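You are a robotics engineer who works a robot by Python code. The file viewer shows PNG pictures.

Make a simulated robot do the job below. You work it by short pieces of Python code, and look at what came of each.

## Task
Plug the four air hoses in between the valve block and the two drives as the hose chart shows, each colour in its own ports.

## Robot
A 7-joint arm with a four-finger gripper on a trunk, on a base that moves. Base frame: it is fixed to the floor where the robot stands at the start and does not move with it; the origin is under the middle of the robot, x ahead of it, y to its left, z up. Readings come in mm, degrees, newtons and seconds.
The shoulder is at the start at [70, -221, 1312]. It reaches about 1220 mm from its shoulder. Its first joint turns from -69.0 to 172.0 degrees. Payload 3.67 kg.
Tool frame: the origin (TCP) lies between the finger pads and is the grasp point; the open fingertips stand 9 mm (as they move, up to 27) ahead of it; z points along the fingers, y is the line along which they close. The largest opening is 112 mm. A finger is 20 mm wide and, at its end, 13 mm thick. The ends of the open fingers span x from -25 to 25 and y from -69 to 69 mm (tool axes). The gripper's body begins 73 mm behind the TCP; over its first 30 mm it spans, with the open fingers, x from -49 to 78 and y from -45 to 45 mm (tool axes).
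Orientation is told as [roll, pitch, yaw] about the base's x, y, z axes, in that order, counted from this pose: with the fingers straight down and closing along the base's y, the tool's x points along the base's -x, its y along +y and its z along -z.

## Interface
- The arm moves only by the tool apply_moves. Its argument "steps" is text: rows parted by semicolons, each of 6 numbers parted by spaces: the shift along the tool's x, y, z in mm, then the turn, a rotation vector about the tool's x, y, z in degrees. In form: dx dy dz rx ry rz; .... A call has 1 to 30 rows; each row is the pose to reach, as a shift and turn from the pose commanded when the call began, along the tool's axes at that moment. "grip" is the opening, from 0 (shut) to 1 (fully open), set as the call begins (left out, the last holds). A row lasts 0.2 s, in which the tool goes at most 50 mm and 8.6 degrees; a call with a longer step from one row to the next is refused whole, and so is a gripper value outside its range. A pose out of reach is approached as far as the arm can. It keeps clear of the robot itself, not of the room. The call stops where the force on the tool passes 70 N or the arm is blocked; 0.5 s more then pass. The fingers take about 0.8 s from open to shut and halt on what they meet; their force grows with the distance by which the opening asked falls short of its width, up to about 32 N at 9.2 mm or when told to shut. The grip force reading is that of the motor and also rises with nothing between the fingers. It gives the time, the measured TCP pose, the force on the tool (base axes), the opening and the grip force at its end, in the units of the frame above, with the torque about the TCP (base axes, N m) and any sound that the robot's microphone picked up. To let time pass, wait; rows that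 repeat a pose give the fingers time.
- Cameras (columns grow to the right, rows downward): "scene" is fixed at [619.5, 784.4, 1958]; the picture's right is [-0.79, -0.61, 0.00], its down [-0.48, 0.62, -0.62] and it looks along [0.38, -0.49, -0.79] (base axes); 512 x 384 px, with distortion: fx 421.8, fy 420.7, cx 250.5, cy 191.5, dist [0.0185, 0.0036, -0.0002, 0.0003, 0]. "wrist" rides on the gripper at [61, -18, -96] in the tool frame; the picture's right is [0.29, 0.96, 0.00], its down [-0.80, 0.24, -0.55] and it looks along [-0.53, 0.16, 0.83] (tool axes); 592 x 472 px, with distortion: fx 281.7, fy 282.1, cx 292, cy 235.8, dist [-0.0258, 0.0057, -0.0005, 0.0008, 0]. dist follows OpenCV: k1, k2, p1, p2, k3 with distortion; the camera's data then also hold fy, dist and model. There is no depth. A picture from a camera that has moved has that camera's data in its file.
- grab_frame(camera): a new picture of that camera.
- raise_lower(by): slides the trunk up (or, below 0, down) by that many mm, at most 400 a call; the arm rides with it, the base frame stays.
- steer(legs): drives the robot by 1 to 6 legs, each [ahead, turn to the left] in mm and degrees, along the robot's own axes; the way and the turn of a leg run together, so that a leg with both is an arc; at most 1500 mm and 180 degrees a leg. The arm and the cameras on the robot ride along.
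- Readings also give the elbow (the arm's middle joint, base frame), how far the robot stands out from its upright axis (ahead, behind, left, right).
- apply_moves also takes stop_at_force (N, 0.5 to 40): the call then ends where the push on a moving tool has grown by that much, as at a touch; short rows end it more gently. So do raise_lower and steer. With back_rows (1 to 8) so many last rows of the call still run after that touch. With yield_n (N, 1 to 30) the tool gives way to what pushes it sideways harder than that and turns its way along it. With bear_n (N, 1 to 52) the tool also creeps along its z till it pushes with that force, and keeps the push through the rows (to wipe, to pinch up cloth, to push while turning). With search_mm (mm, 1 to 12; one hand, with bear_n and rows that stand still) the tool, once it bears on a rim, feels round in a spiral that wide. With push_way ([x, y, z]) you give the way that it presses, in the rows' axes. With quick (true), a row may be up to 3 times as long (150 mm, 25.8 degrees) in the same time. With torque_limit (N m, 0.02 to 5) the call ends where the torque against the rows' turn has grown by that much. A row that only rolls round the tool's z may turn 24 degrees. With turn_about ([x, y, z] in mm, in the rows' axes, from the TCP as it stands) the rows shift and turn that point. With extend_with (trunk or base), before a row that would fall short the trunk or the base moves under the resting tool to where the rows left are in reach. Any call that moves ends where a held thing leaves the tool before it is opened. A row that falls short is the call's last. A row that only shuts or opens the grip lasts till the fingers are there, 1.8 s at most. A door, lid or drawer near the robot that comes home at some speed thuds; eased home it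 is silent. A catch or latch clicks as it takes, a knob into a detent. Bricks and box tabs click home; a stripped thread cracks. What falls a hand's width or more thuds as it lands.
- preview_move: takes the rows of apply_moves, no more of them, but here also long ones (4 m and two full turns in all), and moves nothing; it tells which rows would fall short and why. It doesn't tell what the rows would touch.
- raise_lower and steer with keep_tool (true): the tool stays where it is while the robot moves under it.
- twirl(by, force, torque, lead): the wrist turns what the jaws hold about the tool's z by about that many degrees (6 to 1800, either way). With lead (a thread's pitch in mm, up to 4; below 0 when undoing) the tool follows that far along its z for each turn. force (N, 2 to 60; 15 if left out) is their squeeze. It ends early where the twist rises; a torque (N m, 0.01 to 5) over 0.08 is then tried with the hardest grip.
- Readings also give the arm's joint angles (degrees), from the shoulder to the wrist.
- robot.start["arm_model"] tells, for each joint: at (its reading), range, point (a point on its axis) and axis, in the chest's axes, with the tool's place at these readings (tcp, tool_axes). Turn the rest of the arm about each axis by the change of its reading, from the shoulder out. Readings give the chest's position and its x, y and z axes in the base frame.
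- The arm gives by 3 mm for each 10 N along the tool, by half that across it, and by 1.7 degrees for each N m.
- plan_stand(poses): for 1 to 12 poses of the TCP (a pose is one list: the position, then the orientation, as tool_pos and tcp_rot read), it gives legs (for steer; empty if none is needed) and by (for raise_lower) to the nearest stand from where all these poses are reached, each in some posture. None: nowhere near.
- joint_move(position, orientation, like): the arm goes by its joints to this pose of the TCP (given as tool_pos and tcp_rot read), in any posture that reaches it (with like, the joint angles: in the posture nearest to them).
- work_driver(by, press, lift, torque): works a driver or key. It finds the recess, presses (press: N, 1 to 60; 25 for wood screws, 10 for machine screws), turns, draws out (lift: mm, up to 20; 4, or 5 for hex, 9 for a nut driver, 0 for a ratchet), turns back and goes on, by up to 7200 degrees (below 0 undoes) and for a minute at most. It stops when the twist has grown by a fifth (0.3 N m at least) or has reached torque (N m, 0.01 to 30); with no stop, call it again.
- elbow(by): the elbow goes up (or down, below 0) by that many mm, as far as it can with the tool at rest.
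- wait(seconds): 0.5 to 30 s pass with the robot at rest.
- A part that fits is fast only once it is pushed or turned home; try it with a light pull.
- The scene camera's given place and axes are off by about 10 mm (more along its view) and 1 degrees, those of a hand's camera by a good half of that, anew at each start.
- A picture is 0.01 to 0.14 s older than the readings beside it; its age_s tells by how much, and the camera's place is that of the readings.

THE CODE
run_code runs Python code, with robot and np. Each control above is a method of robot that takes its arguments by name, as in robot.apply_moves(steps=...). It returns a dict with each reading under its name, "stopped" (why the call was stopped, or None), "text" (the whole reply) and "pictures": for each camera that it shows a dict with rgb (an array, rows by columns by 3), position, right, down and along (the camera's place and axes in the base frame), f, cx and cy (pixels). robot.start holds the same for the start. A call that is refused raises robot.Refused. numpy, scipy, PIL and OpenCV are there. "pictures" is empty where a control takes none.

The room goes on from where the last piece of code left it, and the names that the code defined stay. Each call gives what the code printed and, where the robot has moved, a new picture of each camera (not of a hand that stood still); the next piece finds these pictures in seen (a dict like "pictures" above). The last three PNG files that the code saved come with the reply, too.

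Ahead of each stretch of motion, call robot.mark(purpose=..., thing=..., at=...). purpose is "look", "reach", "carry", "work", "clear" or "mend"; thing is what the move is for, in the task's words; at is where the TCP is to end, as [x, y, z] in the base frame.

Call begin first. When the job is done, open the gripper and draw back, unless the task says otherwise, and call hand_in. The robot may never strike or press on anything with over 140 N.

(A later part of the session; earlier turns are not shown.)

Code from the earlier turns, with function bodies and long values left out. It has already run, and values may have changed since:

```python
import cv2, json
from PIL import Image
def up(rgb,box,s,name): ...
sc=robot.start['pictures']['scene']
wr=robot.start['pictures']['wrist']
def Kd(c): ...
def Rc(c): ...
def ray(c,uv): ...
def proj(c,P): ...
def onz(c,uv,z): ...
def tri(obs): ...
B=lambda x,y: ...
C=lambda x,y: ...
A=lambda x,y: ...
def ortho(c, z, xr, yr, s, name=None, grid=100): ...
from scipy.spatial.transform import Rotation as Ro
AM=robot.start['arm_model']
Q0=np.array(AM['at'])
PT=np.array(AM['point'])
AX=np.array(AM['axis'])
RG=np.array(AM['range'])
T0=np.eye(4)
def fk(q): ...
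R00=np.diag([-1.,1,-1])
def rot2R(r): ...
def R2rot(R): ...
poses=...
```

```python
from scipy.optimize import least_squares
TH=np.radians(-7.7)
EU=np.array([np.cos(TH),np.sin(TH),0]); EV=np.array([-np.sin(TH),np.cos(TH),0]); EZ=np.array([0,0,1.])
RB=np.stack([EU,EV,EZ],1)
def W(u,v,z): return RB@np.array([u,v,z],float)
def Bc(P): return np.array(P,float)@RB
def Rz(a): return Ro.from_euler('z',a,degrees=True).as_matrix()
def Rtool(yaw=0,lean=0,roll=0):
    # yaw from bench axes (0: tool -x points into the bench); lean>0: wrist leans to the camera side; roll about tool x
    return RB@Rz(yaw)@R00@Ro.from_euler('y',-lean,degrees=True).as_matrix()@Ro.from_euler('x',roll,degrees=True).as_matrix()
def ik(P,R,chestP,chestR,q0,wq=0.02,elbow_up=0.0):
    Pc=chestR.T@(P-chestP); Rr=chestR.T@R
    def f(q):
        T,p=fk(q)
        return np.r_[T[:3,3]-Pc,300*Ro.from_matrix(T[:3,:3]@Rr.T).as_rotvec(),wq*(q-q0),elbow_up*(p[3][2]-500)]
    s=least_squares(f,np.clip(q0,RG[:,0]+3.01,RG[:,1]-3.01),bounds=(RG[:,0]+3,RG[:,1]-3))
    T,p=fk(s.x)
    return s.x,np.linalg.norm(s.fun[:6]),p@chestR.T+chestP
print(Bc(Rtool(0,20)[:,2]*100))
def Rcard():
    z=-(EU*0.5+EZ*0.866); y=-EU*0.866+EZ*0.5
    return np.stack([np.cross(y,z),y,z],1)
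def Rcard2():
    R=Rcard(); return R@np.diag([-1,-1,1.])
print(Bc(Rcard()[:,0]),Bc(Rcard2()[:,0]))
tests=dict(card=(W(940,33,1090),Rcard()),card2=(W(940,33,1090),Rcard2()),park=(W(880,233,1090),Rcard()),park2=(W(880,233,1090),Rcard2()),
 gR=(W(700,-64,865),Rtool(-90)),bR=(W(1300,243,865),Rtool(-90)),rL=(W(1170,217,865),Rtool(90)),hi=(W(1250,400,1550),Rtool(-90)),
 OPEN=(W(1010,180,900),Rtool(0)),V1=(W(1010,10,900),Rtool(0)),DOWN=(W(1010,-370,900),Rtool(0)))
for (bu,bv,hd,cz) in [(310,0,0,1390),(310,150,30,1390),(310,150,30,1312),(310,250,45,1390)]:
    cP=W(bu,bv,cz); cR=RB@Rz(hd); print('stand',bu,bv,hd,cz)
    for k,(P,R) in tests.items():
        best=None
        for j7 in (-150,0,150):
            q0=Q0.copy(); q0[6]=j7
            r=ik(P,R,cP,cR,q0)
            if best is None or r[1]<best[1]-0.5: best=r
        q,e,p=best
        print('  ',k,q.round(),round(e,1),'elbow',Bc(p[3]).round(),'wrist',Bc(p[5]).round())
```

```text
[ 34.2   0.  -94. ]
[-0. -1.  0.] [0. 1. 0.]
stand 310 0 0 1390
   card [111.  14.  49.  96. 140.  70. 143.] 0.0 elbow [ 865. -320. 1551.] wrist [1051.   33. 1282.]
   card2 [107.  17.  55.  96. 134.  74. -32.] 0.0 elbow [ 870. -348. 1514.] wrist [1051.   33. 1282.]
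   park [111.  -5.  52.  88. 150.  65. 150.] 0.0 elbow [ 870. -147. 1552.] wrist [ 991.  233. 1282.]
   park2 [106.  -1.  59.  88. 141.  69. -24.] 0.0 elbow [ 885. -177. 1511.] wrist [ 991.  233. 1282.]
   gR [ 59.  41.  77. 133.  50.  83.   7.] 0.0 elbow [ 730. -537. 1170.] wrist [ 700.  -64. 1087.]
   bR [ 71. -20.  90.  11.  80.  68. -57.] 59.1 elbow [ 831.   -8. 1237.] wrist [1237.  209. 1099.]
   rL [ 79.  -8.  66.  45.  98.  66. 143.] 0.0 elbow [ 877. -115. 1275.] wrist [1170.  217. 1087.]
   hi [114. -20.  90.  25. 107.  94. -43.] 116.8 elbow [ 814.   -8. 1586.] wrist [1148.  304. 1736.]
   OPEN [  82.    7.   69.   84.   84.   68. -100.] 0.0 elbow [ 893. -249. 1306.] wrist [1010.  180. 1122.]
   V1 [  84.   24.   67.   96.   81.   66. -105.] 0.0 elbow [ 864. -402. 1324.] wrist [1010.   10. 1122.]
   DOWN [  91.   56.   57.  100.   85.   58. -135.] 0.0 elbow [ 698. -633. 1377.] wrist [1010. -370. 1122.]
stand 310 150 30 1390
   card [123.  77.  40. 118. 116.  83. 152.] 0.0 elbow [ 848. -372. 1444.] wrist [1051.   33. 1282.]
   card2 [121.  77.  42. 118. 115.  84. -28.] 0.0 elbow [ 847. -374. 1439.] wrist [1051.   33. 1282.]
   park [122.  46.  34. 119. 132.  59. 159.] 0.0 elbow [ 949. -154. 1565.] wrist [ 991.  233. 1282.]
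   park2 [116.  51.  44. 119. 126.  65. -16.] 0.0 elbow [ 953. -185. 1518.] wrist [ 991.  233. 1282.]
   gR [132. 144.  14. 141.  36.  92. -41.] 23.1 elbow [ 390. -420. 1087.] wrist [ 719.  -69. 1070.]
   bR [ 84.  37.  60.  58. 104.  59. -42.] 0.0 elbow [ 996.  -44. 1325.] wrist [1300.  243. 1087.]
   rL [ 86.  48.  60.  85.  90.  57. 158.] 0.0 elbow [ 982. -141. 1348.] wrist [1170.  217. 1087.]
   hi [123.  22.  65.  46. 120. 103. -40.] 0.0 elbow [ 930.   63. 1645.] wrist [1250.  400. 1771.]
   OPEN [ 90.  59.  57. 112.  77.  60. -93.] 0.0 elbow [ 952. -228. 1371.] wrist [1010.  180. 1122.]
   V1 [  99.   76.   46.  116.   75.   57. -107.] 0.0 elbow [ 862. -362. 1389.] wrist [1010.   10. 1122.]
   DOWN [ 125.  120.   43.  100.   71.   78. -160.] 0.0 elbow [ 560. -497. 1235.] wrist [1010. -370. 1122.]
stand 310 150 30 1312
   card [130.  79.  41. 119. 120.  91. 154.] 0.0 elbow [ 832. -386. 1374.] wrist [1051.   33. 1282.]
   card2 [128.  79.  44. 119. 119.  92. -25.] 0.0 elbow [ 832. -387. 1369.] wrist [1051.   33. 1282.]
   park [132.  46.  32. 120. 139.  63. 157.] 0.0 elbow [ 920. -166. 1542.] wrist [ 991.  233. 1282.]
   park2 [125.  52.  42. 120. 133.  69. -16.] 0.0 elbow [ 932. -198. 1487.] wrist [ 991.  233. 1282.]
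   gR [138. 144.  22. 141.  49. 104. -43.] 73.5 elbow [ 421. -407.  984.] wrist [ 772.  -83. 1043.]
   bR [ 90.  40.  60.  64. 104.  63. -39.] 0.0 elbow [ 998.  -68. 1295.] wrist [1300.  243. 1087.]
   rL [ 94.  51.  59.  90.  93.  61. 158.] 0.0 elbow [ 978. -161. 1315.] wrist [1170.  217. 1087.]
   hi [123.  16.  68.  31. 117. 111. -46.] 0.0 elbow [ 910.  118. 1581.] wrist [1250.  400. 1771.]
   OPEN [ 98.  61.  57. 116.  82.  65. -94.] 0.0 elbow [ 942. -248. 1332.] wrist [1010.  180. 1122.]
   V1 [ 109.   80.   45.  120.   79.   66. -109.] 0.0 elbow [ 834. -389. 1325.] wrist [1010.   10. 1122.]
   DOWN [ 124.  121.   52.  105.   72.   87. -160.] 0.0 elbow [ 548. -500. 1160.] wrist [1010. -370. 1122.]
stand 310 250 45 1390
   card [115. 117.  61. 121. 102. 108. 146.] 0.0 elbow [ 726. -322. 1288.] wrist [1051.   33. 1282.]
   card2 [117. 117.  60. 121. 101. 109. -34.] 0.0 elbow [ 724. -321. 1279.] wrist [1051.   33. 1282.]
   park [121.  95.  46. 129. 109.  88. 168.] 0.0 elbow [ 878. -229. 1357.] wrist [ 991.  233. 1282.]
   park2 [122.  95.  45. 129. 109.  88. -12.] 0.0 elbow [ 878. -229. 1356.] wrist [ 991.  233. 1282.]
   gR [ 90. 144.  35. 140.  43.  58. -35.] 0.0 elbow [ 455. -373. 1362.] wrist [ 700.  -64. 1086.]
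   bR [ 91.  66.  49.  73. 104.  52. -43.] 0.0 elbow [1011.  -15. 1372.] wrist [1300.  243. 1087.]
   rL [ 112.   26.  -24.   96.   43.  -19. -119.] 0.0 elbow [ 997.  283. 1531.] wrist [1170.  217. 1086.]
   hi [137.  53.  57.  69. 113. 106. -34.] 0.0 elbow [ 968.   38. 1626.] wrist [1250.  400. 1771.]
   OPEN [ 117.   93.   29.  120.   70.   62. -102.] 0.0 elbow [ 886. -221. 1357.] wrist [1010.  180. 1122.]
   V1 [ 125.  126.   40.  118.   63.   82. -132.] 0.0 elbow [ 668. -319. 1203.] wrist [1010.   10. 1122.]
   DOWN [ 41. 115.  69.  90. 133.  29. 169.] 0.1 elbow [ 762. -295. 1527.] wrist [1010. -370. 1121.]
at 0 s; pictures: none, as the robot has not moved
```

```python
def simlegs(legs,x=0,y=0,h=0):
    for d,t in legs:
        for i in range(100):
            h+=t/200; x+=d/100*np.cos(np.radians(h)); y+=d/100*np.sin(np.radians(h)); h+=t/200
    return x,y,h
legs=[[110,31],[222,-21]]
x,y,h=simlegs(legs); print(Bc([x,y,0]),h+7.7)
def show(r):
    print('stop:',r['stopped'],'| t',r['time'],'| B',Bc(r['tool_pos']),'rot',r['tcp_rot'],'| F',Bc(r['ft_force']),'M',r['moment'],'| w',r['width'],'gf',r['grip_force'],'| q',np.round(r['joint angles']),'elbow',Bc(r['elbow']), {k:v for k,v in r.items() if 'sound' in k or 'heard' in k})
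hand_end=np.array([x,y,0])+Rz(h)@np.array([495,-571,1221])
robot.mark(purpose='reach',thing='card stand in front of the ports',at=[float(a) for a in hand_end])
r=robot.raise_lower(by=70); show(r)
r=robot.steer(legs=legs); show(r); print(r['text'])
```

```text
[294.4 147.1   0. ] 17.699999999999996
stop: None | t 1.4 | B [ 567.6 -500.  1219.6] rot [0.1, 0.1, -0.1] | F [0.8 0.4 0.5] M [0.01, 0.02, -0.01] | w 111.9 gf 0.0 | q [ 136.   98.   56.  122.   91.  102. -154.] elbow [ 155.7 -725.6 1339.8] {}
stop: None | t 5.2 | B [ 935.9 -251.2 1225.3] rot [-0.1, 0.0, 9.2] | F [-0.3 -0.6 -0.5] M [0.01, 0.04, 0.02] | w 111.9 gf 0.0 | q [ 136.   97.   56.  122.   92.  102. -153.] elbow [ 572.9 -543.3 1343.6] {}
time: 5.2
tool_pos: [893.8, -374.3, 1225.3]
tcp_rot: [-0.1, 0.0, 9.2]
ft_force: [-0.4, -0.6, -0.5]
moment: [0.01, 0.04, 0.02]
width: 111.9
grip_force: 0.0
joint angles: [135.8, 96.9, 55.9, 122.4, 91.6, 102.5, -152.8]
elbow: [494.9, -615.2, 1343.6]
trunk travel left (down, up): [-829.0, 11.0]
robot x, y, heading: [316.8, 104.3, 9.3]
stands out: [553.0, 280.0, 300.0, 829.0]
chest position: [314.5, 99.1, 1382.3]
chest axes: [[0.9871, 0.1598, 0.0004], [-0.1598, 0.9871, 0.0044], [0.0003, -0.0044, 1.0]]
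at 5 s; pictures: scene, wrist
```

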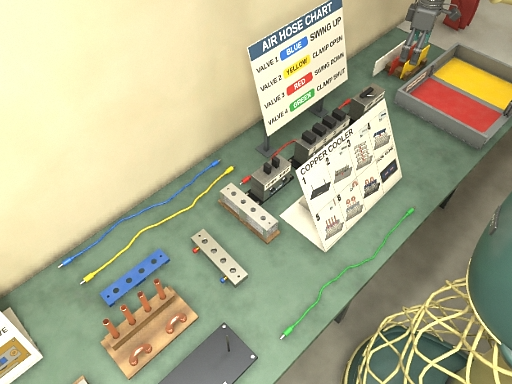

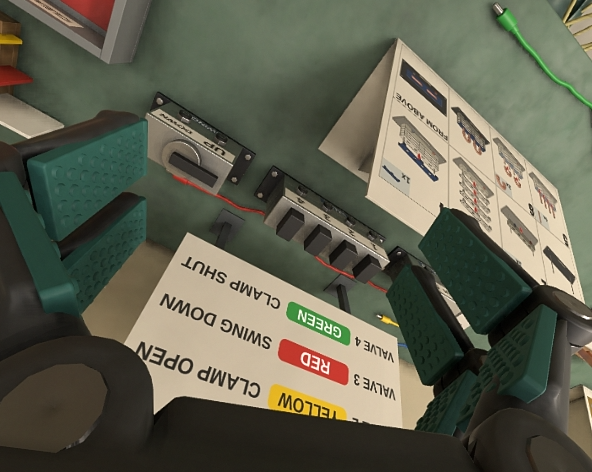

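```python
w1=seen['wrist']; s1=seen['scene']
LOG=[('w0',wr),('w1',w1)]
up(w1['rgb'],(120,70,340,270),6,'a.png')
up(w1['rgb'],(290,0,592,340),4,'b.png')
up(s1['rgb'],(360,0,512,120),8,'c.png')
```

```text
at 5 s; pictures: a.png, b.png, c.png
```

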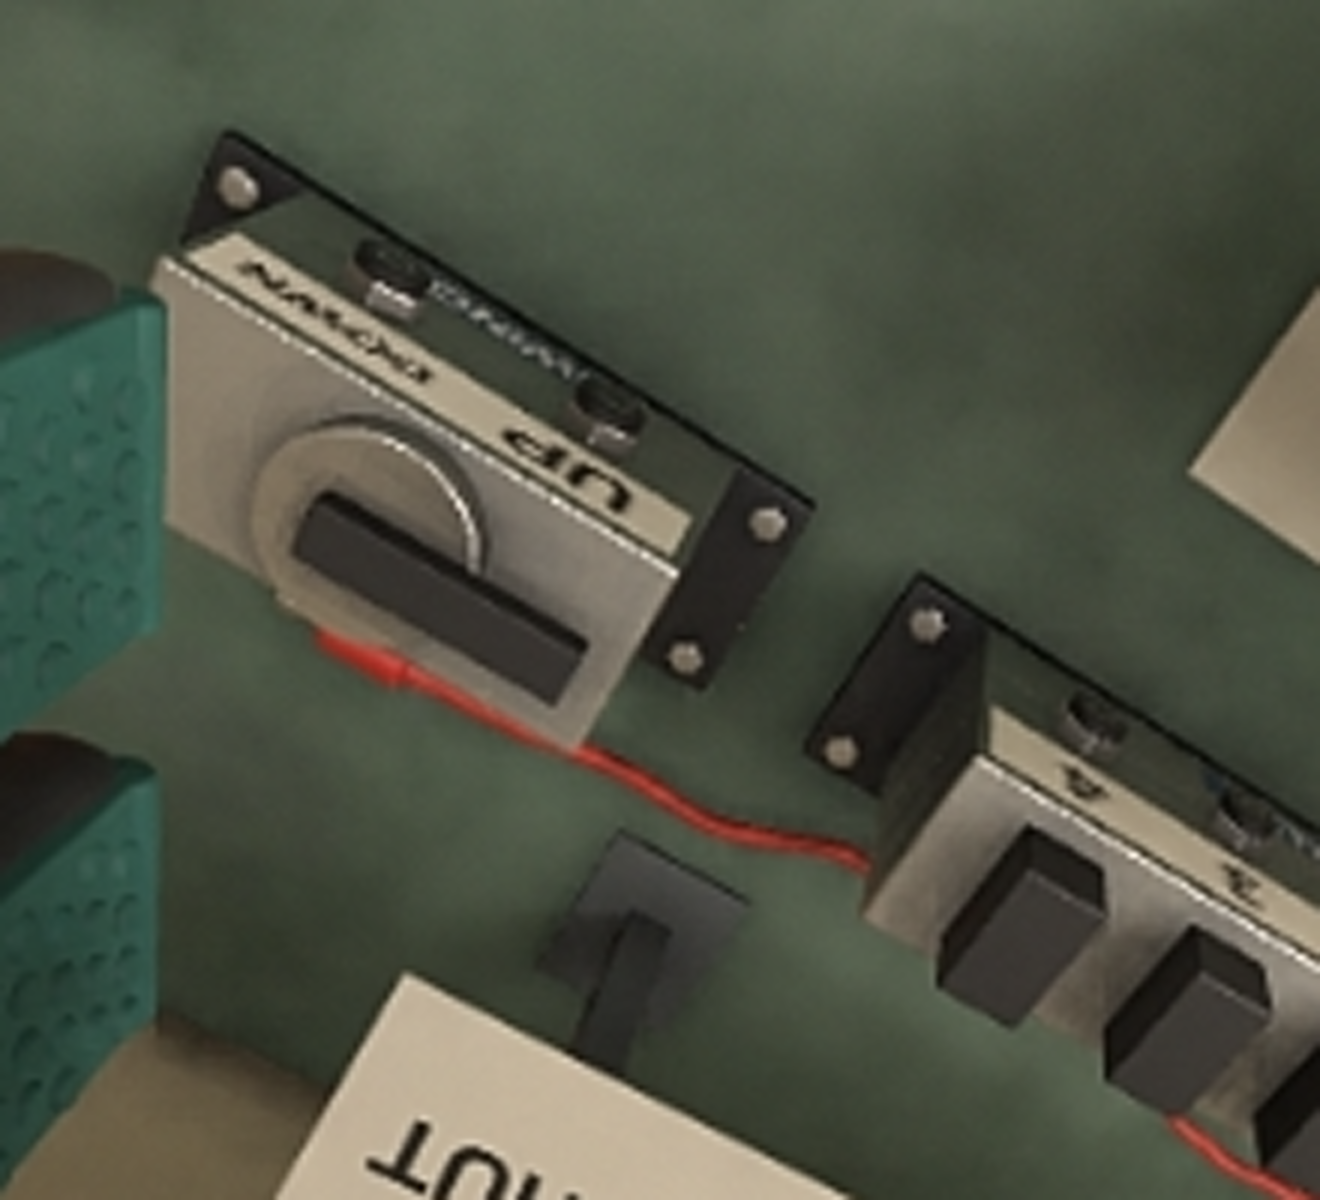

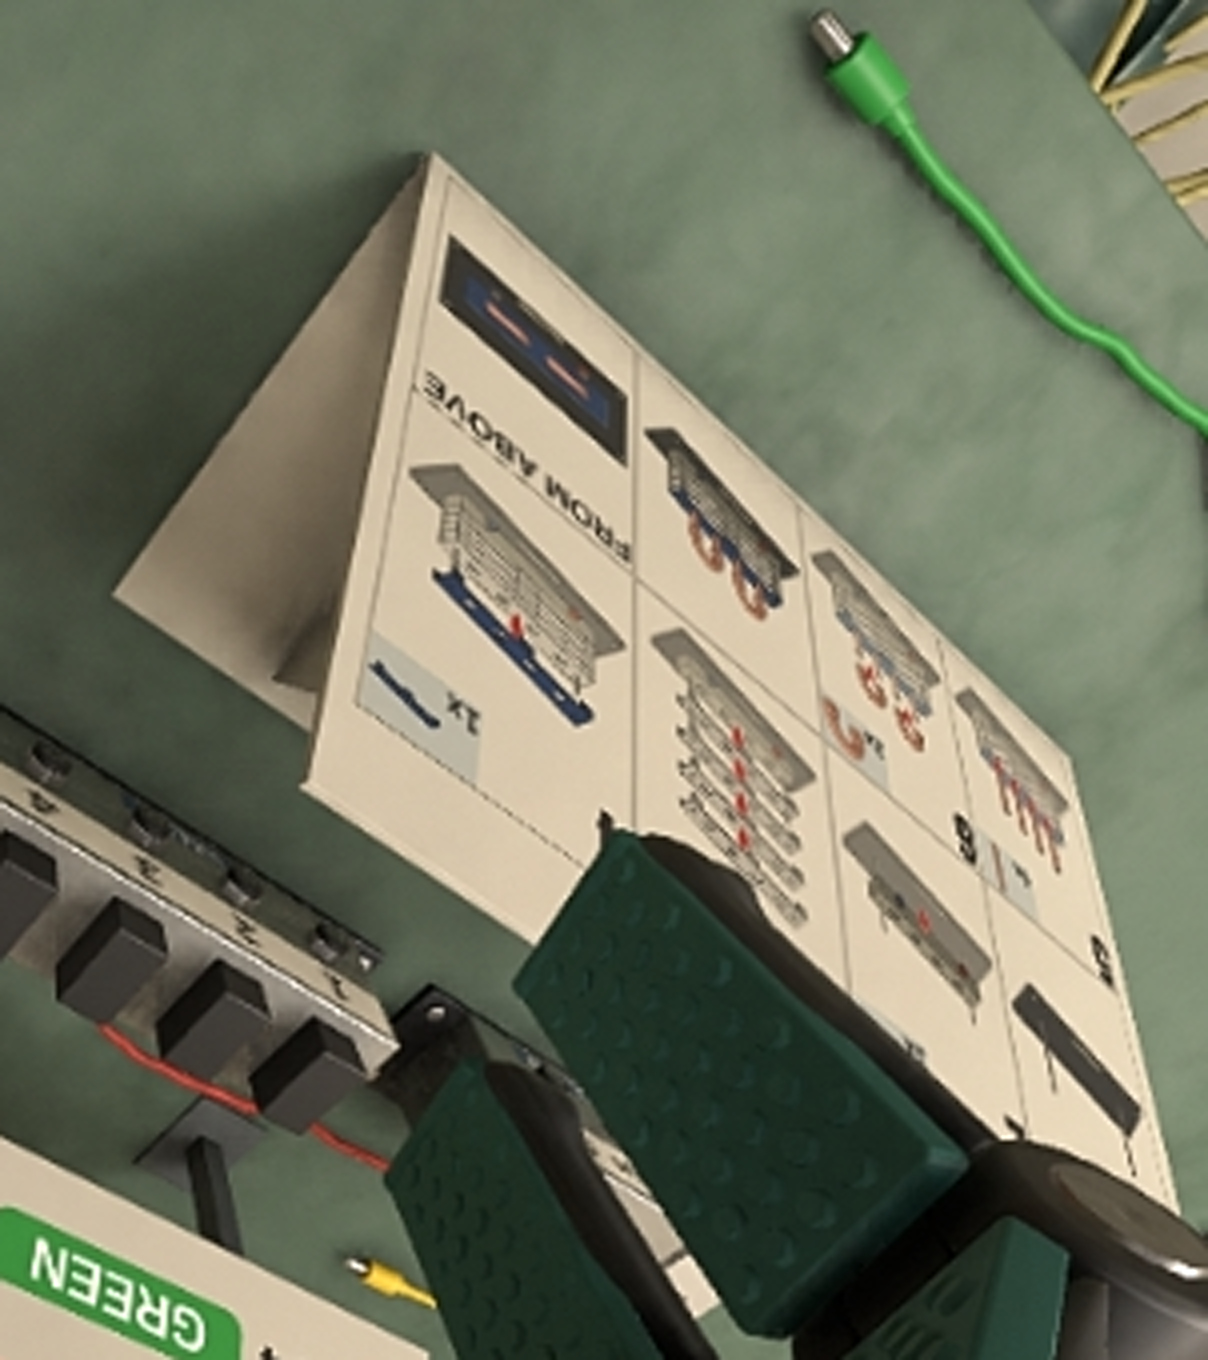

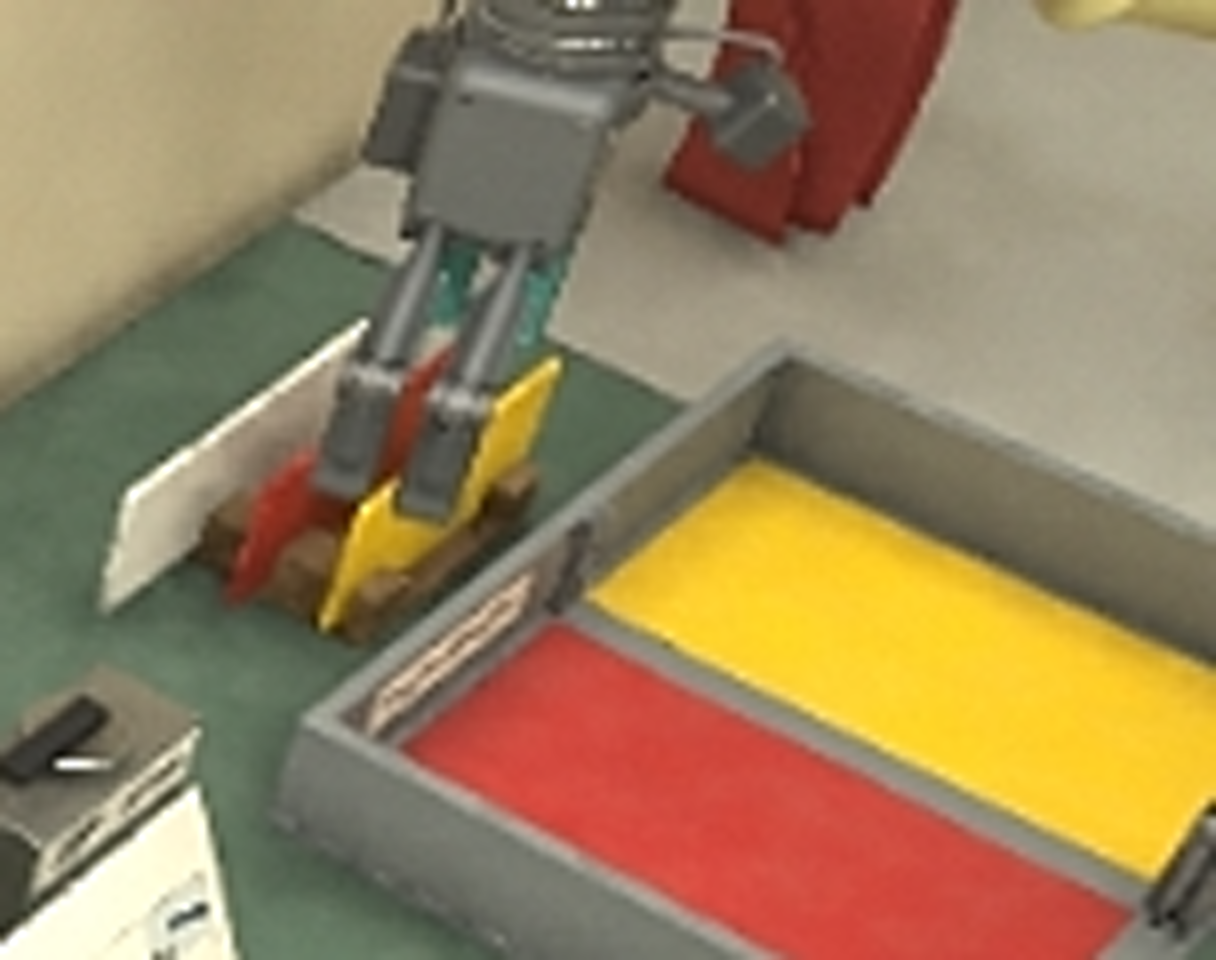

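```python
def Z(x0,y0,s): return lambda x,y:((x+.5)/s-.5+x0,(y+.5)/s-.5+y0)
A1=Z(120,70,6); B1=Z(290,0,4); S9=Z(200,130,9)
CAMS={'s':sc,'w0':wr,'w1':w1}
OBS={
'sw_bFR':[('w0',C(198,257)),('w1',A1(238,187))],
'sw_bFL':[('w0',C(580,367)),('w1',A1(768,523))],
'va_bFR':[('w0',C(701,400)),('w1',A1(927,623))],
'va_bBR':[('w0',C(647,464)),('w1',A1(840,751))],
'sw_tFR':[('w0',C(212,473)),('w1',A1(160,262)),('s',B(990,540))],
'sw_tFL':[('w0',C(552,562)),('w1',A1(680,572)),('s',B(868,628))],
'sw_tBL':[('w1',A1(575,750)),('s',B(785,590))],
'va_tFR':[('w0',C(768,618)),('w1',A1(982,762)),('s',B(780,705))],
'va_tBR':[('w0',C(695,690)),('w1',A1(866,915))],
'va_tFL':[('w1',B1(397,1050)),('s',S9(980,180))],
'sw_lR':[('w0',C(232,386)),('w1',A1(235,232))],
'sw_lL':[('w0',C(547,467)),('w1',A1(692,518))],
'va_lR':[('w0',C(767,530)),('w1',A1(993,706))],
'DOWN':[('w0',C(326,355)),('w1',A1(392,262))],
'UP':[('w0',C(480,396)),('w1',A1(608,405))],
'V4':[('w0',C(838,495)),('w1',A1(1097,715))],
'V3':[('w0',C(954,529)),('w1',A1(1243,815))],
'card_RR':[('w0',C(884,300)),('w1',B1(114,595))],
'card_FR':[('w1',B1(432,152)),('s',A(1207,533))],
'card_TR':[('w1',B1(305,787)),('s',A(1153,297))],
'card_FL':[('w1',B1(1072,760)),('s',A(975,755))],
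'gR_tip':[('w1',B1(822,15)),('s',A(1246,621))],
'yR_tip':[('w1',B1(350,1265)),('s',S9(315,322))],
'cl_bFR':[('w1',B1(436,1012)),('s',S9(822,415))],
'chart_BR':[('w1',A1(407,973)),('s',A(1045,236))],
'chart_BL':[('w1',B1(428,1357)),('s',A(806,408))],
}
CAL=dict(w=np.zeros(6),s=np.zeros(6))
def adj(c,p):
    R=Rc(c); d=dict(c)
    R2=Ro.from_rotvec(np.radians(p[:3])).as_matrix()@R
    d['position']=np.array(c['position'])+R.T@p[3:]; d['right'],d['down'],d['along']=R2
    return d
def cw(c): return adj(c,CAL['w'])
def cs(c): return adj(c,CAL['s'])
def bundle(verbose=True,sp=(0.15,1.0)):
    names=list(OBS); wn=[k for k in CAMS if k!='s']
    X0=np.array([tri([(CAMS[k],uv) for k,uv in OBS[n]])[0] for n in names])
    def f(x):
        pw,ps=x[:6],x[6:12]; pe=x[12:12+6*len(wn)].reshape(-1,6); X=x[12+6*len(wn):].reshape(-1,3)
        cams={'s':adj(CAMS['s'],ps)}
        for k,e in zip(wn,pe): cams[k]=adj(CAMS[k],pw+e)
        res=[]
        for n,P in zip(names,X):
            for k,uv in OBS[n]: res+=list((proj(cams[k],P)[0]-uv)/0.5)
        return np.r_[res,pw[:3]/0.6,pw[3:]/4,ps[:3]/1,ps[3:]/[8,8,15],(pe[:,:3]/sp[0]).ravel(),(pe[:,3:]/sp[1]).ravel()]
    s=least_squares(f,np.r_[np.zeros(12+6*len(wn)),X0.ravel()],loss='soft_l1',f_scale=2)
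    CAL['w']=s.x[:6]; CAL['s']=s.x[6:12]
    X=s.x[12+6*len(wn):].reshape(-1,3); i=0; out={}
    for n,P in zip(names,X):
        m=2*len(OBS[n]); out[n]=P
        if verbose: print(n,Bc(P),np.abs(s.fun[i:i+m]).max().round(1)*0.5)
        i+=m
    print('cal',np.round(CAL['w'],2).tolist(),np.round(CAL['s'],2).tolist())
    return out
PTS=bundle()
print(proj(cs(sc),w1['position']),proj(cs(sc),r['tool_pos']))
```

```text
sw_bFR [1060.1 -429.9  837.2] 0.25
sw_bFL [1062.  -269.2  836.4] 0.1
va_bFR [1062.6 -214.4  835.6] 0.0
va_bBR [1113.3 -215.   836.2] 0.3
sw_tFR [1051.9 -412.5  924.9] 0.55
sw_tFL [1052.2 -284.4  925.1] 0.9
sw_tBL [1112.9 -285.2  919.5] 0.7
va_tFR [1054.2 -196.2  924. ] 0.3
va_tBR [1109.1 -198.5  926.8] 0.3
va_tFL [1056.8   30.2  924.4] 0.3
sw_lR [1049.6 -410.4  892.7] 0.05
sw_lL [1052.  -287.8  889.9] 0.1
va_lR [1052.2 -195.1  891.5] 0.0
DOWN [1041.2 -380.   876.4] 0.2
UP [1043.4 -319.6  874.8] 0.25
V4 [1045.1 -165.3  873.7] 0.05
V3 [1047.3 -111.1  873.5] 0.15
card_RR [ 984.  -173.   826.8] 0.15
card_FR [ 791.7 -172.9  826.8] 0.35
card_TR [ 941.5 -171.6 1089. ] 0.2
card_FL [793.9 246.8 830. ] 0.7
gR_tip [691.1 -91.8 830.6] 0.1
yR_tip [1240.2  201.6  834.9] 0.15
cl_bFR [1064.9   98.8  837.1] 0.0
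chart_BR [1148.5 -294.   987.9] 0.05
chart_BL [1155.7  124.   986.6] 0.2
cal [0.03, 0.63, 0.31, 0.28, 0.11, 0.87] [0.73, -0.19, -0.37, 2.6, -2.45, -5.15]
[[446.9  22.4]] [[412.6  50.4]]
at 5 s; pictures: none, as the robot has not moved
```

```python
def benchcam(c):
    d=dict(c)
    for k in ('position','right','down','along'): d[k]=Bc(c[k])
    return d
ortho(benchcam(cs(sc)),830,(600,1400),(-550,850),1.1,'a.png',grid=50)
ortho(benchcam(cw(w1)),830,(600,1400),(-550,850),1.1,'b.png',grid=50);
S=cs(sc)
for nm,p in dict(gL=(861,996),gR=(1231,635),yL=(265,834),yR=(688,509),bL=(200,785),bR=(645,491),rL=(738,539),rR=(1040,306)).items():
    print(nm,Bc(onz(S,A(*p),836)))
def onplane(c,uv,p,n):
    o,v=ray(c,uv); return o+v*((p-o)@n)/(v@n)
print('chart TL',Bc(onplane(S,A(744,145),W(0,124,0),EV)))
print('fin base',Bc(onz(S,A(803,730),828)),Bc(onz(S,A(838,703),828)),Bc(onz(S,A(655,607),828)))
print('manifold bottom front',Bc(onz(S,A(708,864),828)),Bc(onz(S,A(743,838),828)))
print('plate',Bc(onz(S,A(670,969),834)),Bc(onz(S,A(774,1072),834)))
```

```text
gL [713.2 514.9 836. ]
gR [691.4 -59.7 836. ]
yL [1229.   802.7  836. ]
yR [1239.   229.3  836. ]
bL [1321.2  818.9  836. ]
bR [1295.5  245.8  836. ]
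rL [1165.2  220.1  836. ]
rR [1163.4 -348.6  836. ]
chart TL [1247.5  124.  1266.8]
fin base [941.2 348.3 828. ] [937.6 298.7 828. ] [1166.2  349.2  828. ]
manifold bottom front [904.  520.8 828. ] [899.4 477.9 828. ]
plate [853.  617.8 834. ] [723.1 616.2 834. ]
at 5 s; pictures: a.png, b.png
```

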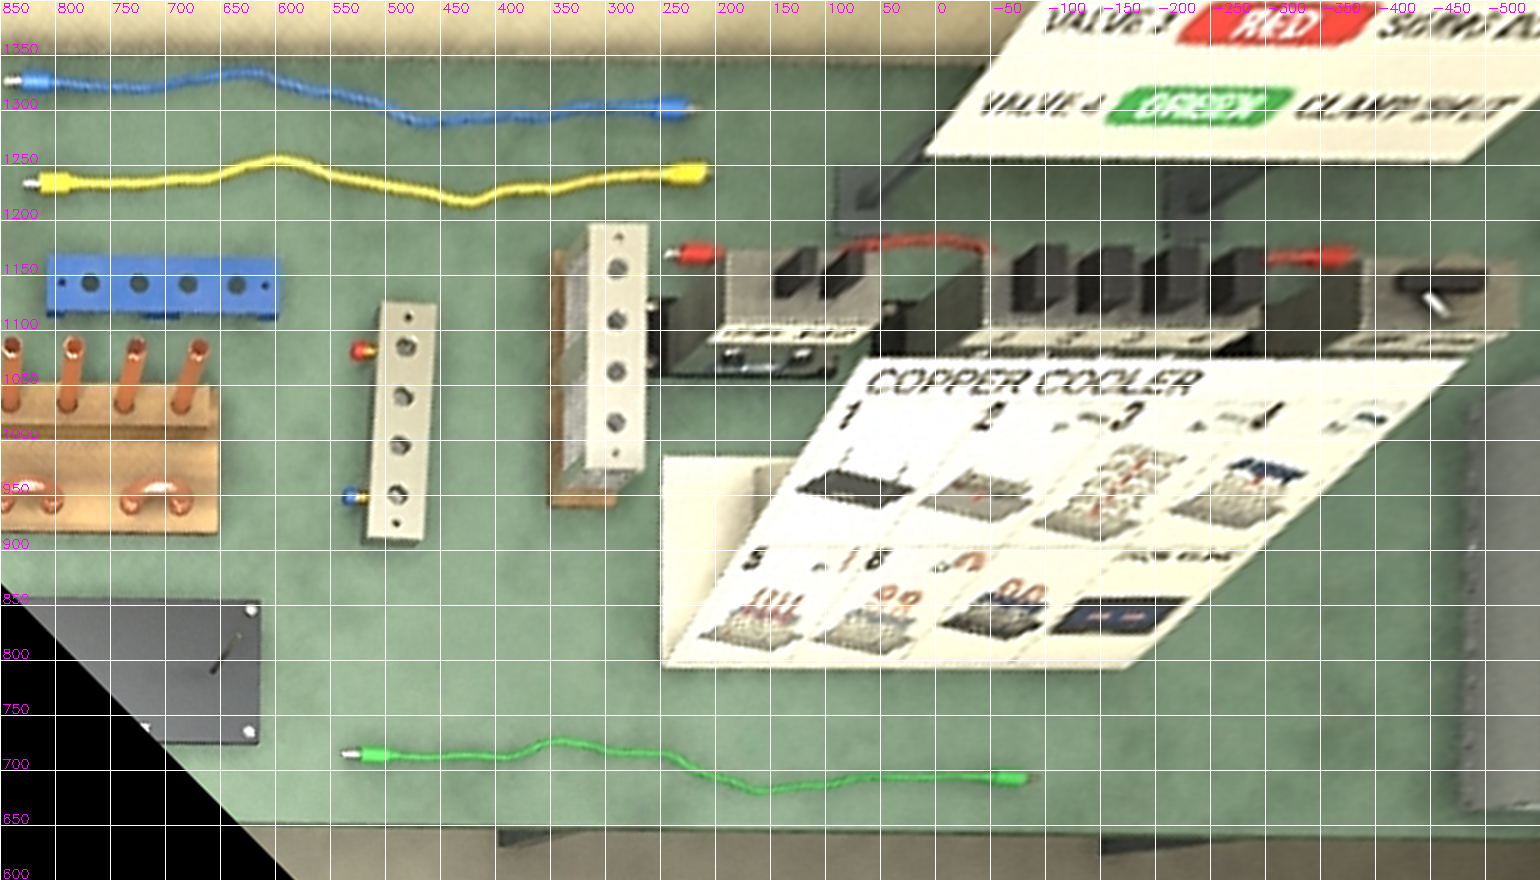

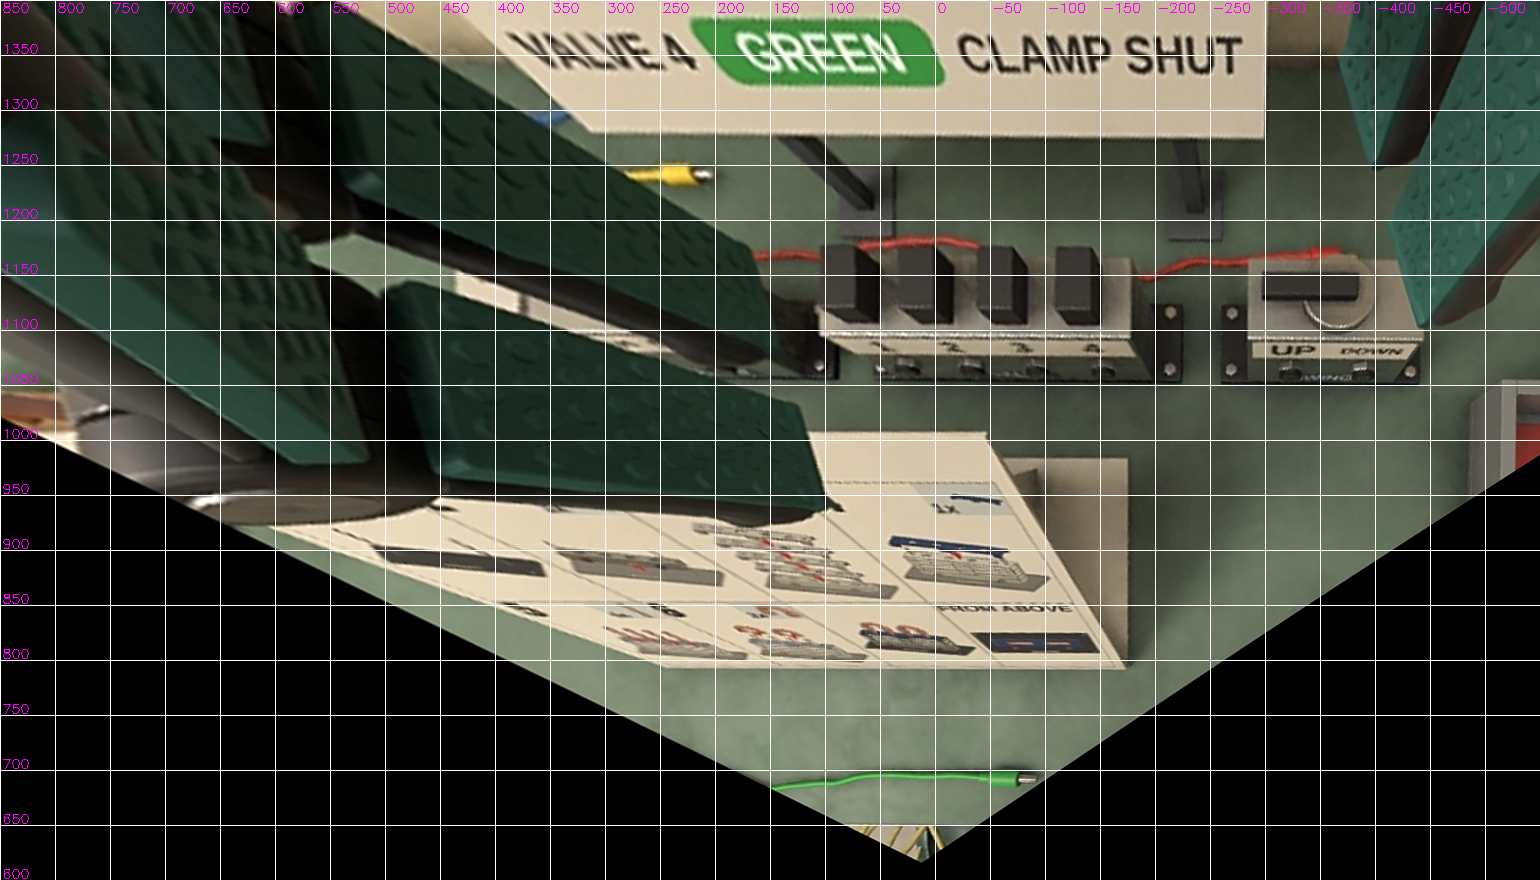

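```python
from scipy.spatial.transform import Slerp
from scipy.ndimage import gaussian_filter1d
ST={'r':r}
def cur():
    r=ST['r']; return np.array(r['tool_pos'],float),rot2R(r['tcp_rot'])
def plan(wps,v=40,w=7.5,blend=0.8,ramp=2.0,start=None):
    P0,R0=start if start else cur()
    Ps=[P0]+[np.array(p,float) for p,_ in wps]; Rs=[R0]
    for _,R in wps: Rs.append(Rs[-1] if R is None else R)
    L=[0]
    for i in range(1,len(Ps)):
        a=np.degrees(Ro.from_matrix(Rs[i-1].T@Rs[i]).magnitude())
        L.append(L[-1]+max(np.linalg.norm(Ps[i]-Ps[i-1])/v,a/w,1e-3))
    L=np.array(L); n=int(L[-1]*20)+2; s=np.linspace(0,L[-1],n)
    P=np.stack([np.interp(s,L,[p[k] for p in Ps]) for k in range(3)],1)
    q=Slerp(L,Ro.from_matrix(Rs))(s).as_quat()
    for i in range(1,n):
        if q[i]@q[i-1]<0: q[i]=-q[i]
    if len(wps)>1 and blend>0:
        m=min(int(blend*20*4),n-1)
        def sm(X):
            Y=np.r_[2*X[0]-X[m:0:-1],X,2*X[-1]-X[-2:-m-2:-1]]
            return gaussian_filter1d(Y,blend*20,axis=0,mode='nearest',truncate=min(4,m/(blend*20)))[m:m+n]
        P=sm(P); q=sm(q)
    N=int(np.ceil(L[-1]+ramp)); t=np.arange(N)+0.5
    sp=np.minimum(1,np.minimum(t,N-t)/max(ramp,1e-3)); c=np.cumsum(sp); c=c/c[-1]*L[-1]
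    out=[]
    for x in c:
        p=np.array([np.interp(x,s,P[:,k]) for k in range(3)]); qq=np.array([np.interp(x,s,q[:,k]) for k in range(4)])
        out.append((p,Ro.from_quat(qq).as_matrix()))
    out[-1]=(Ps[-1],Rs[-1])
    return out
def rows(poses,start=None):
    P0,R0=start if start else cur()
    return '; '.join(' '.join('%.2f'%a for a in np.r_[R0.T@(p-P0),np.degrees(Ro.from_matrix(R0.T@R).as_rotvec())]) for p,R in poses)
def run(poses,quiet=False,**kw):
    start=None
    while poses:
        chunk,poses=poses[:30],poses[30:]
        r=robot.apply_moves(steps=rows(chunk,start),**kw); ST['r']=r
        if not quiet: show(r)
        if r['stopped']: print(r['text']); break
        start=chunk[-1]
    return r
def go(wps,v=40,w=7.5,blend=0.8,ramp=2.0,**kw): return run(plan(wps,v,w,blend,ramp),**kw)
def prev(wps,**k):
    p=plan(wps,**k); st=max(1,int(np.ceil(len(p)/30))); print(len(p),'rows:',robot.preview_move(steps=rows(p[::-1][::st][::-1]))['text'])
def mark(purpose,thing,P): robot.mark(purpose=purpose,thing=thing,at=[round(float(a),1) for a in P])
RC=Rcard2(); zc=RC[:,2]
G=W(938.8,37,1081.3)
wps=[(G-zc*60,RC)]
prev(wps)
mark('reach','card stand in front of the ports',G)
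r=go(wps,grip=0.45)
```

```text
17 rows: every row is in reach
stop: None | t 9.1 | B [ 971.4   32.5 1129.3] rot [-30.2, 0.5, -97.5] | F [0.7 0.6 1.6] M [-0.01, 0.0, 0.0] | w 50.8 gf 0.0 | q [116.  54.  48. 106. 127.  83. -36.] elbow [ 839.1 -342.9 1504.8] {}
at 9 s; pictures: scene, wrist
```

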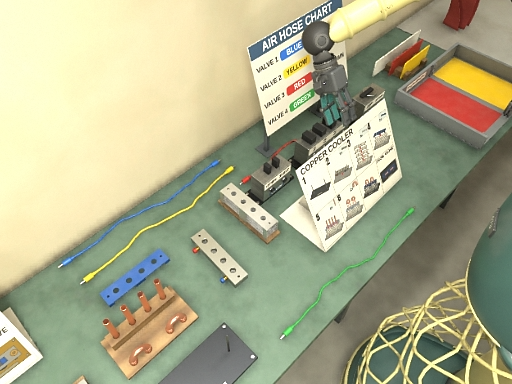

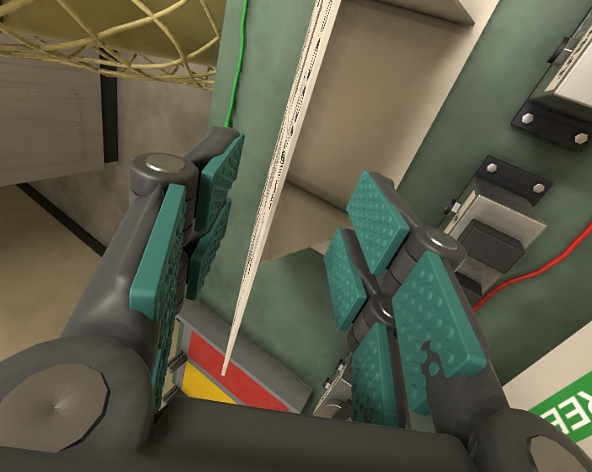

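```python
w2=seen['wrist']; s2=seen['scene']; CAMS['w2']=w2
def over(c,box,s,name,pts=(),lines=()):
    x0,y0,x1,y1=box
    im=cv2.resize(c['rgb'][y0:y1,x0:x1],None,fx=s,fy=s,interpolation=cv2.INTER_CUBIC)
    f=lambda uv:tuple(int(round(a)) for a in ((uv-[x0,y0]+.5)*s-.5))
    for P in pts: cv2.drawMarker(im,f(proj(c,P)[0]),(255,0,255),cv2.MARKER_CROSS,14,1)
    for a,b in lines:
        uv=proj(c,np.linspace(a,b,20))
        for i in range(19): cv2.line(im,f(uv[i]),f(uv[i+1]),(0,255,255),1)
    Image.fromarray(im).save(name)
over(cw(w2),(180,0,592,430),3,'a.png',pts=[PTS[k] for k in PTS],lines=[(W(941.5,-172,1089),W(941.5,120,1089)),(W(792,-172,828),W(792,247,828))])
up(w2['rgb'],(430,0,592,310),4,'b.png')
up(s2['rgb'],(280,0,420,150),7,'c.png')
```

```text
at 9 s; pictures: a.png, b.png, c.png
```

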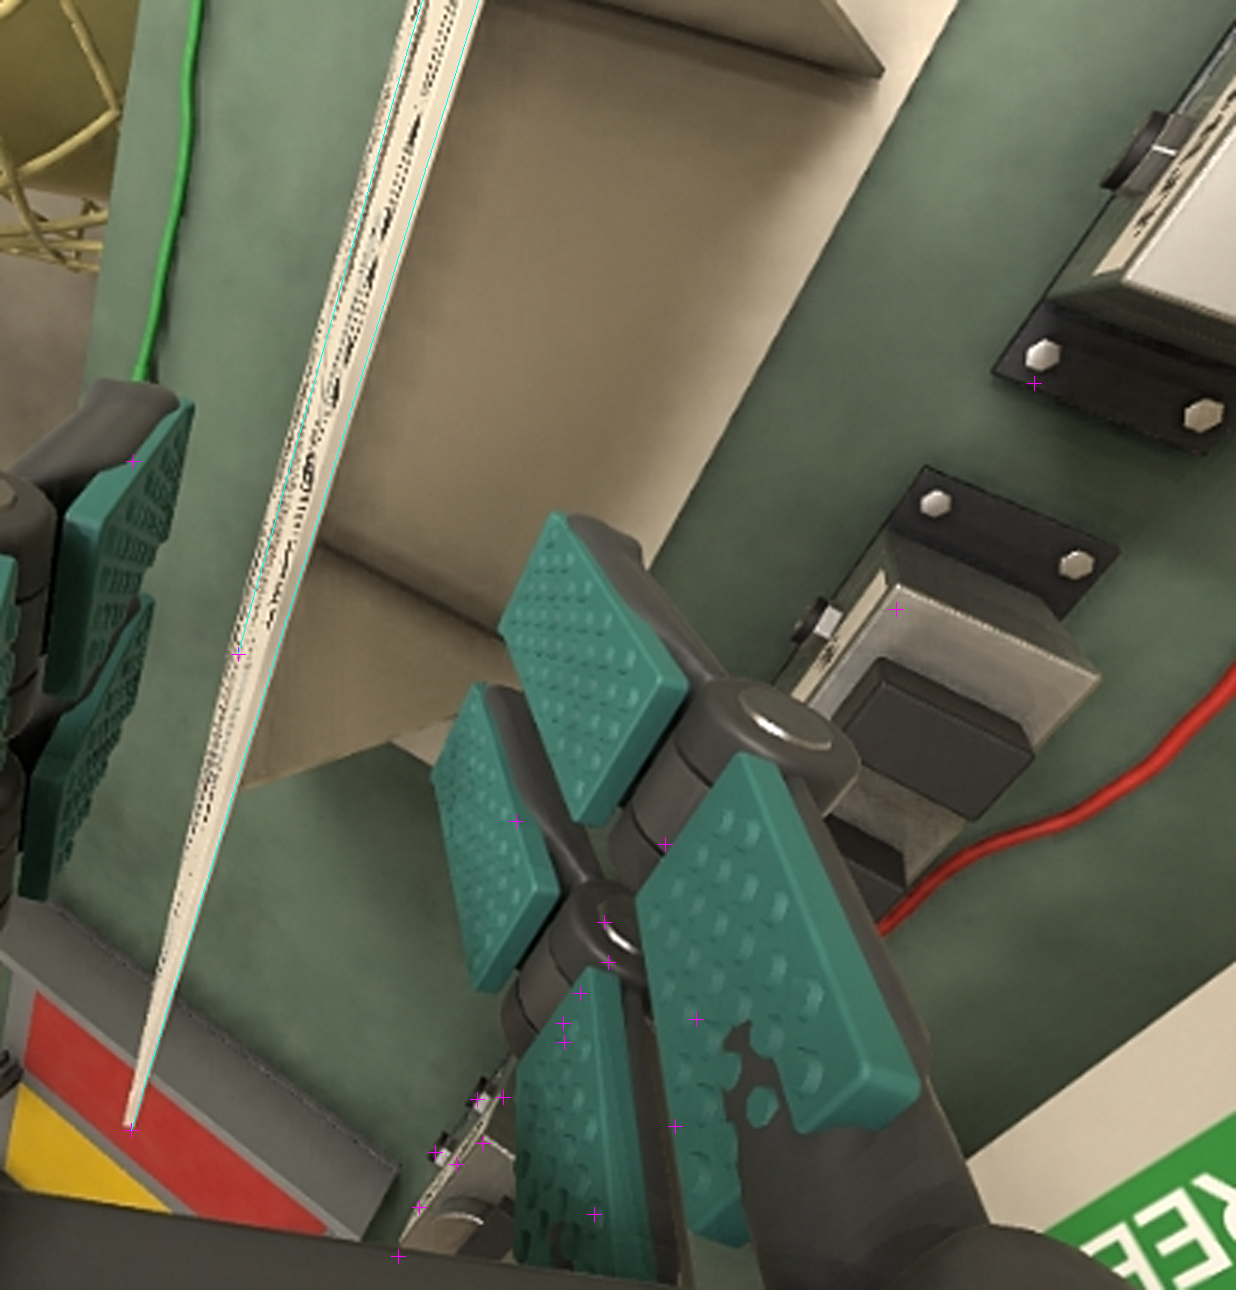

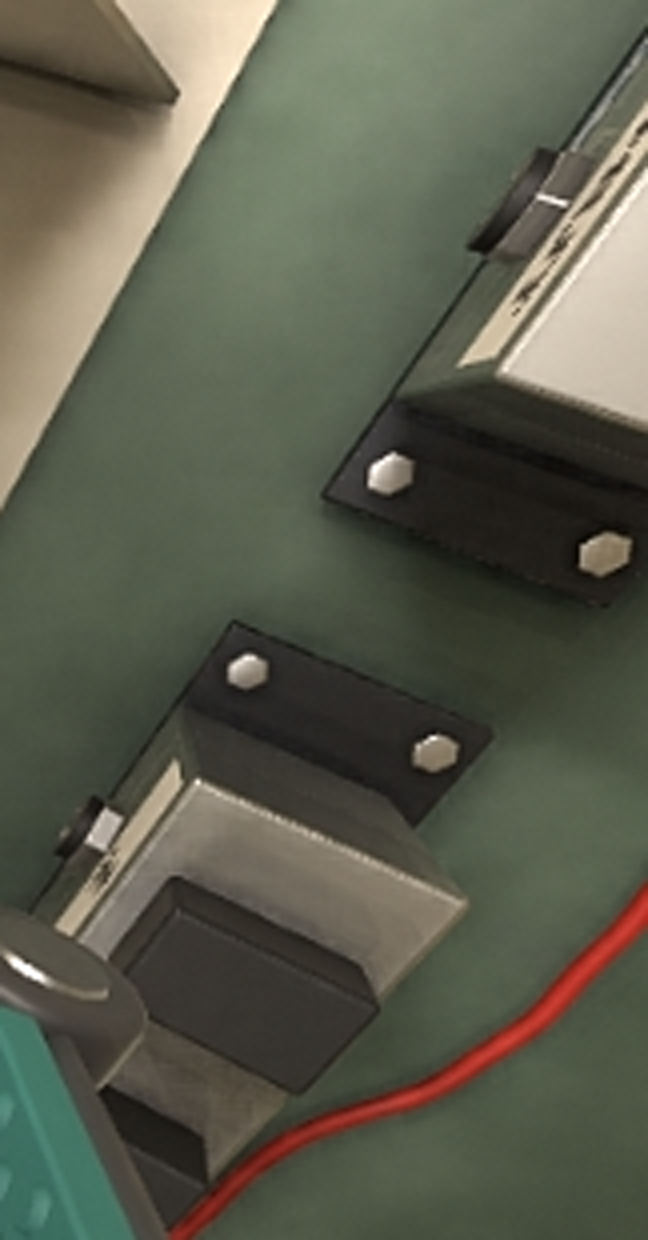

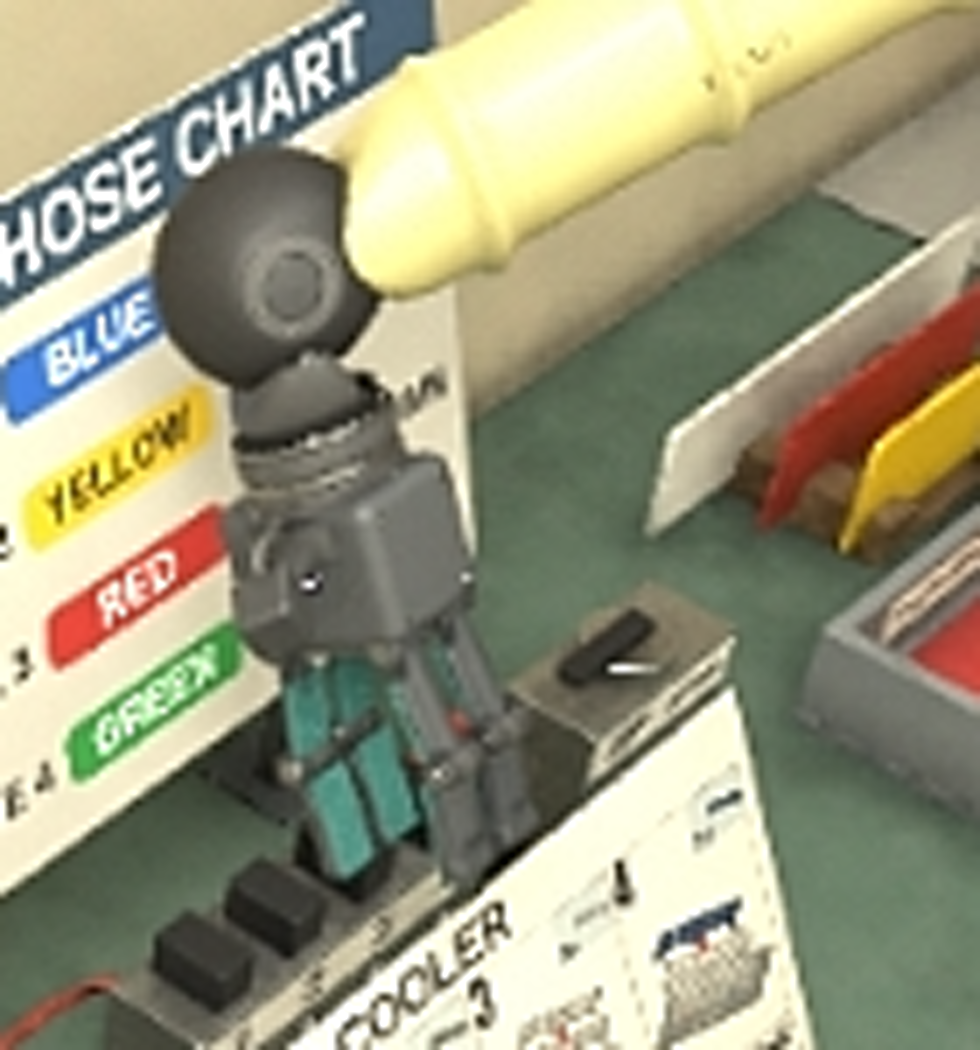

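```python
A2=Z(180,0,3); B2=Z(430,0,4)
OBS['card_TR'].append(('w2',A2(128,1130)))
OBS['cl_bFR'].append(('w2',B2(390,473)))
OBS['va_tFL'].append(('w2',B2(197,780)))
OBS['va_bFL']=[('w1',B1(365,962)),('w2',B2(247,671))]
OBS['va_tBL']=[('w2',B2(467,903)),('s',S9(862,98))]
OBS['cl_tFR']=[('w2',B2(500,374)),('s',S9(822,300))]
OBS['sw_tFR'].append(('w2',A2(400,1243)))
OBS['V1']=[('w1',B1(328,938)),('w2',B2(76,828))]
PTS=bundle()
P,R=cur(); c=cw(w2)
for uv in [A2(484,0),A2(380,345),A2(250,760),A2(133,1130)]:
    o,v=ray(c,uv)
    # meet with plane 60 mm... the top edge's depth along tool z
    ztop=(PTS['card_TR']-P)@R[:,2]
    X=o+v*((ztop-(o-P)@R[:,2])/(v@R[:,2])); print(R.T@(X-P),Bc(X))
```

```text
sw_bFR [1059.7 -424.4  833.7] 0.25
sw_bFL [1061.5 -263.7  834.9] 0.1
va_bFR [1061.9 -209.   834.7] 0.05
va_bBR [1112.6 -209.6  835.1] 0.3
sw_tFR [1051.7 -408.   921.6] 0.5
sw_tFL [1051.9 -279.9  923.5] 0.95
sw_tBL [1112.5 -280.6  917.9] 0.75
va_tFR [1054.  -191.7  923.2] 0.3
va_tBR [1108.7 -194.1  925.9] 0.3
va_tFL [1055.8   35.3  925.1] 0.6
sw_lR [1049.4 -405.6  889.4] 0.1
sw_lL [1051.6 -283.   888.1] 0.1
va_lR [1051.8 -190.4  890.9] 0.05
DOWN [1040.9 -374.9  873.5] 0.25
UP [1043.  -314.6  872.6] 0.25
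V4 [1044.5 -160.4  873.4] 0.0
V3 [1046.7 -106.2  873.9] 0.2
card_RR [ 983.3 -167.6  826.6] 0.15
card_FR [ 791.  -167.3  826.3] 0.45
card_TR [ 942.  -169.4 1089.5] 0.75
card_FL [793.  253.6 833.5] 0.65
gR_tip [690.1 -85.9 830.9] 0.1
yR_tip [1239.9  207.6  836.8] 0.2
cl_bFR [1065.3  105.5  837.9] 0.35
chart_BR [1148.2 -290.1  986. ] 0.1
chart_BL [1156.   128.5  988. ] 0.3
va_bFL [1064.5   51.   837.2] 0.85
va_tBL [1112.6   35.5  926.5] 0.2
cl_tFR [1056.8  122.1  925.8] 0.1
V1 [1046.8    1.2  874.5] 0.5
cal [0.16, 0.07, -0.05, -0.27, 0.25, 2.91] [1.02, 0.01, -0.52, 3.57, -7.29, -11.44]
[78.8 -3.  48. ] [ 944.4  111.6 1090. ]
[34.5 -2.7 48. ] [ 944.8   67.3 1089.5]
[-51.2  -3.3  48. ] [ 944.5  -18.4 1089.1]
[-201.2   -5.1   48. ] [ 943.6 -168.4 1088.6]
at 9 s; pictures: none, as the robot has not moved
```

```python
P,R=cur()
G=P+R[:,1]*(-4.5)+R[:,2]*54; G=G+EV*(42-Bc(G)[1]); print(Bc(G))
mark('reach','card stand in front of the ports',G)
r=go([(G-zc*25,RC),(G,RC)],v=25,grip=0.3)
def hold(n=1,**kw):
    r=robot.apply_moves(steps='; '.join(['0 0 0 0 0 0']*n),**kw); ST['r']=r; show(r); return r
r=hold(1,grip=0.0)
```

```text
[ 940.3   42.  1084.9]
stop: None | t 11.2 | B [ 939.5   42.9 1087.6] rot [-30.1, -0.2, -98.1] | F [-0.1  0.7  0.2] M [0.0, -0.01, -0.02] | w 33.6 gf 0.1 | q [114.  53.  46. 110. 124.  78. -33.] elbow [ 847.9 -338.6 1493.8] {}
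stop: None | t 12.0 | B [ 939.1   42.8 1087.1] rot [-29.9, -0.3, -98.0] | F [-0.3 -0.3  0.3] M [0.09, -0.04, 0.02] | w 3.1 gf 29.2 | q [114.  53.  46. 110. 124.  77. -32.] elbow [ 846.  -337.9 1493.7] {}
at 12 s; pictures: scene, wrist
```

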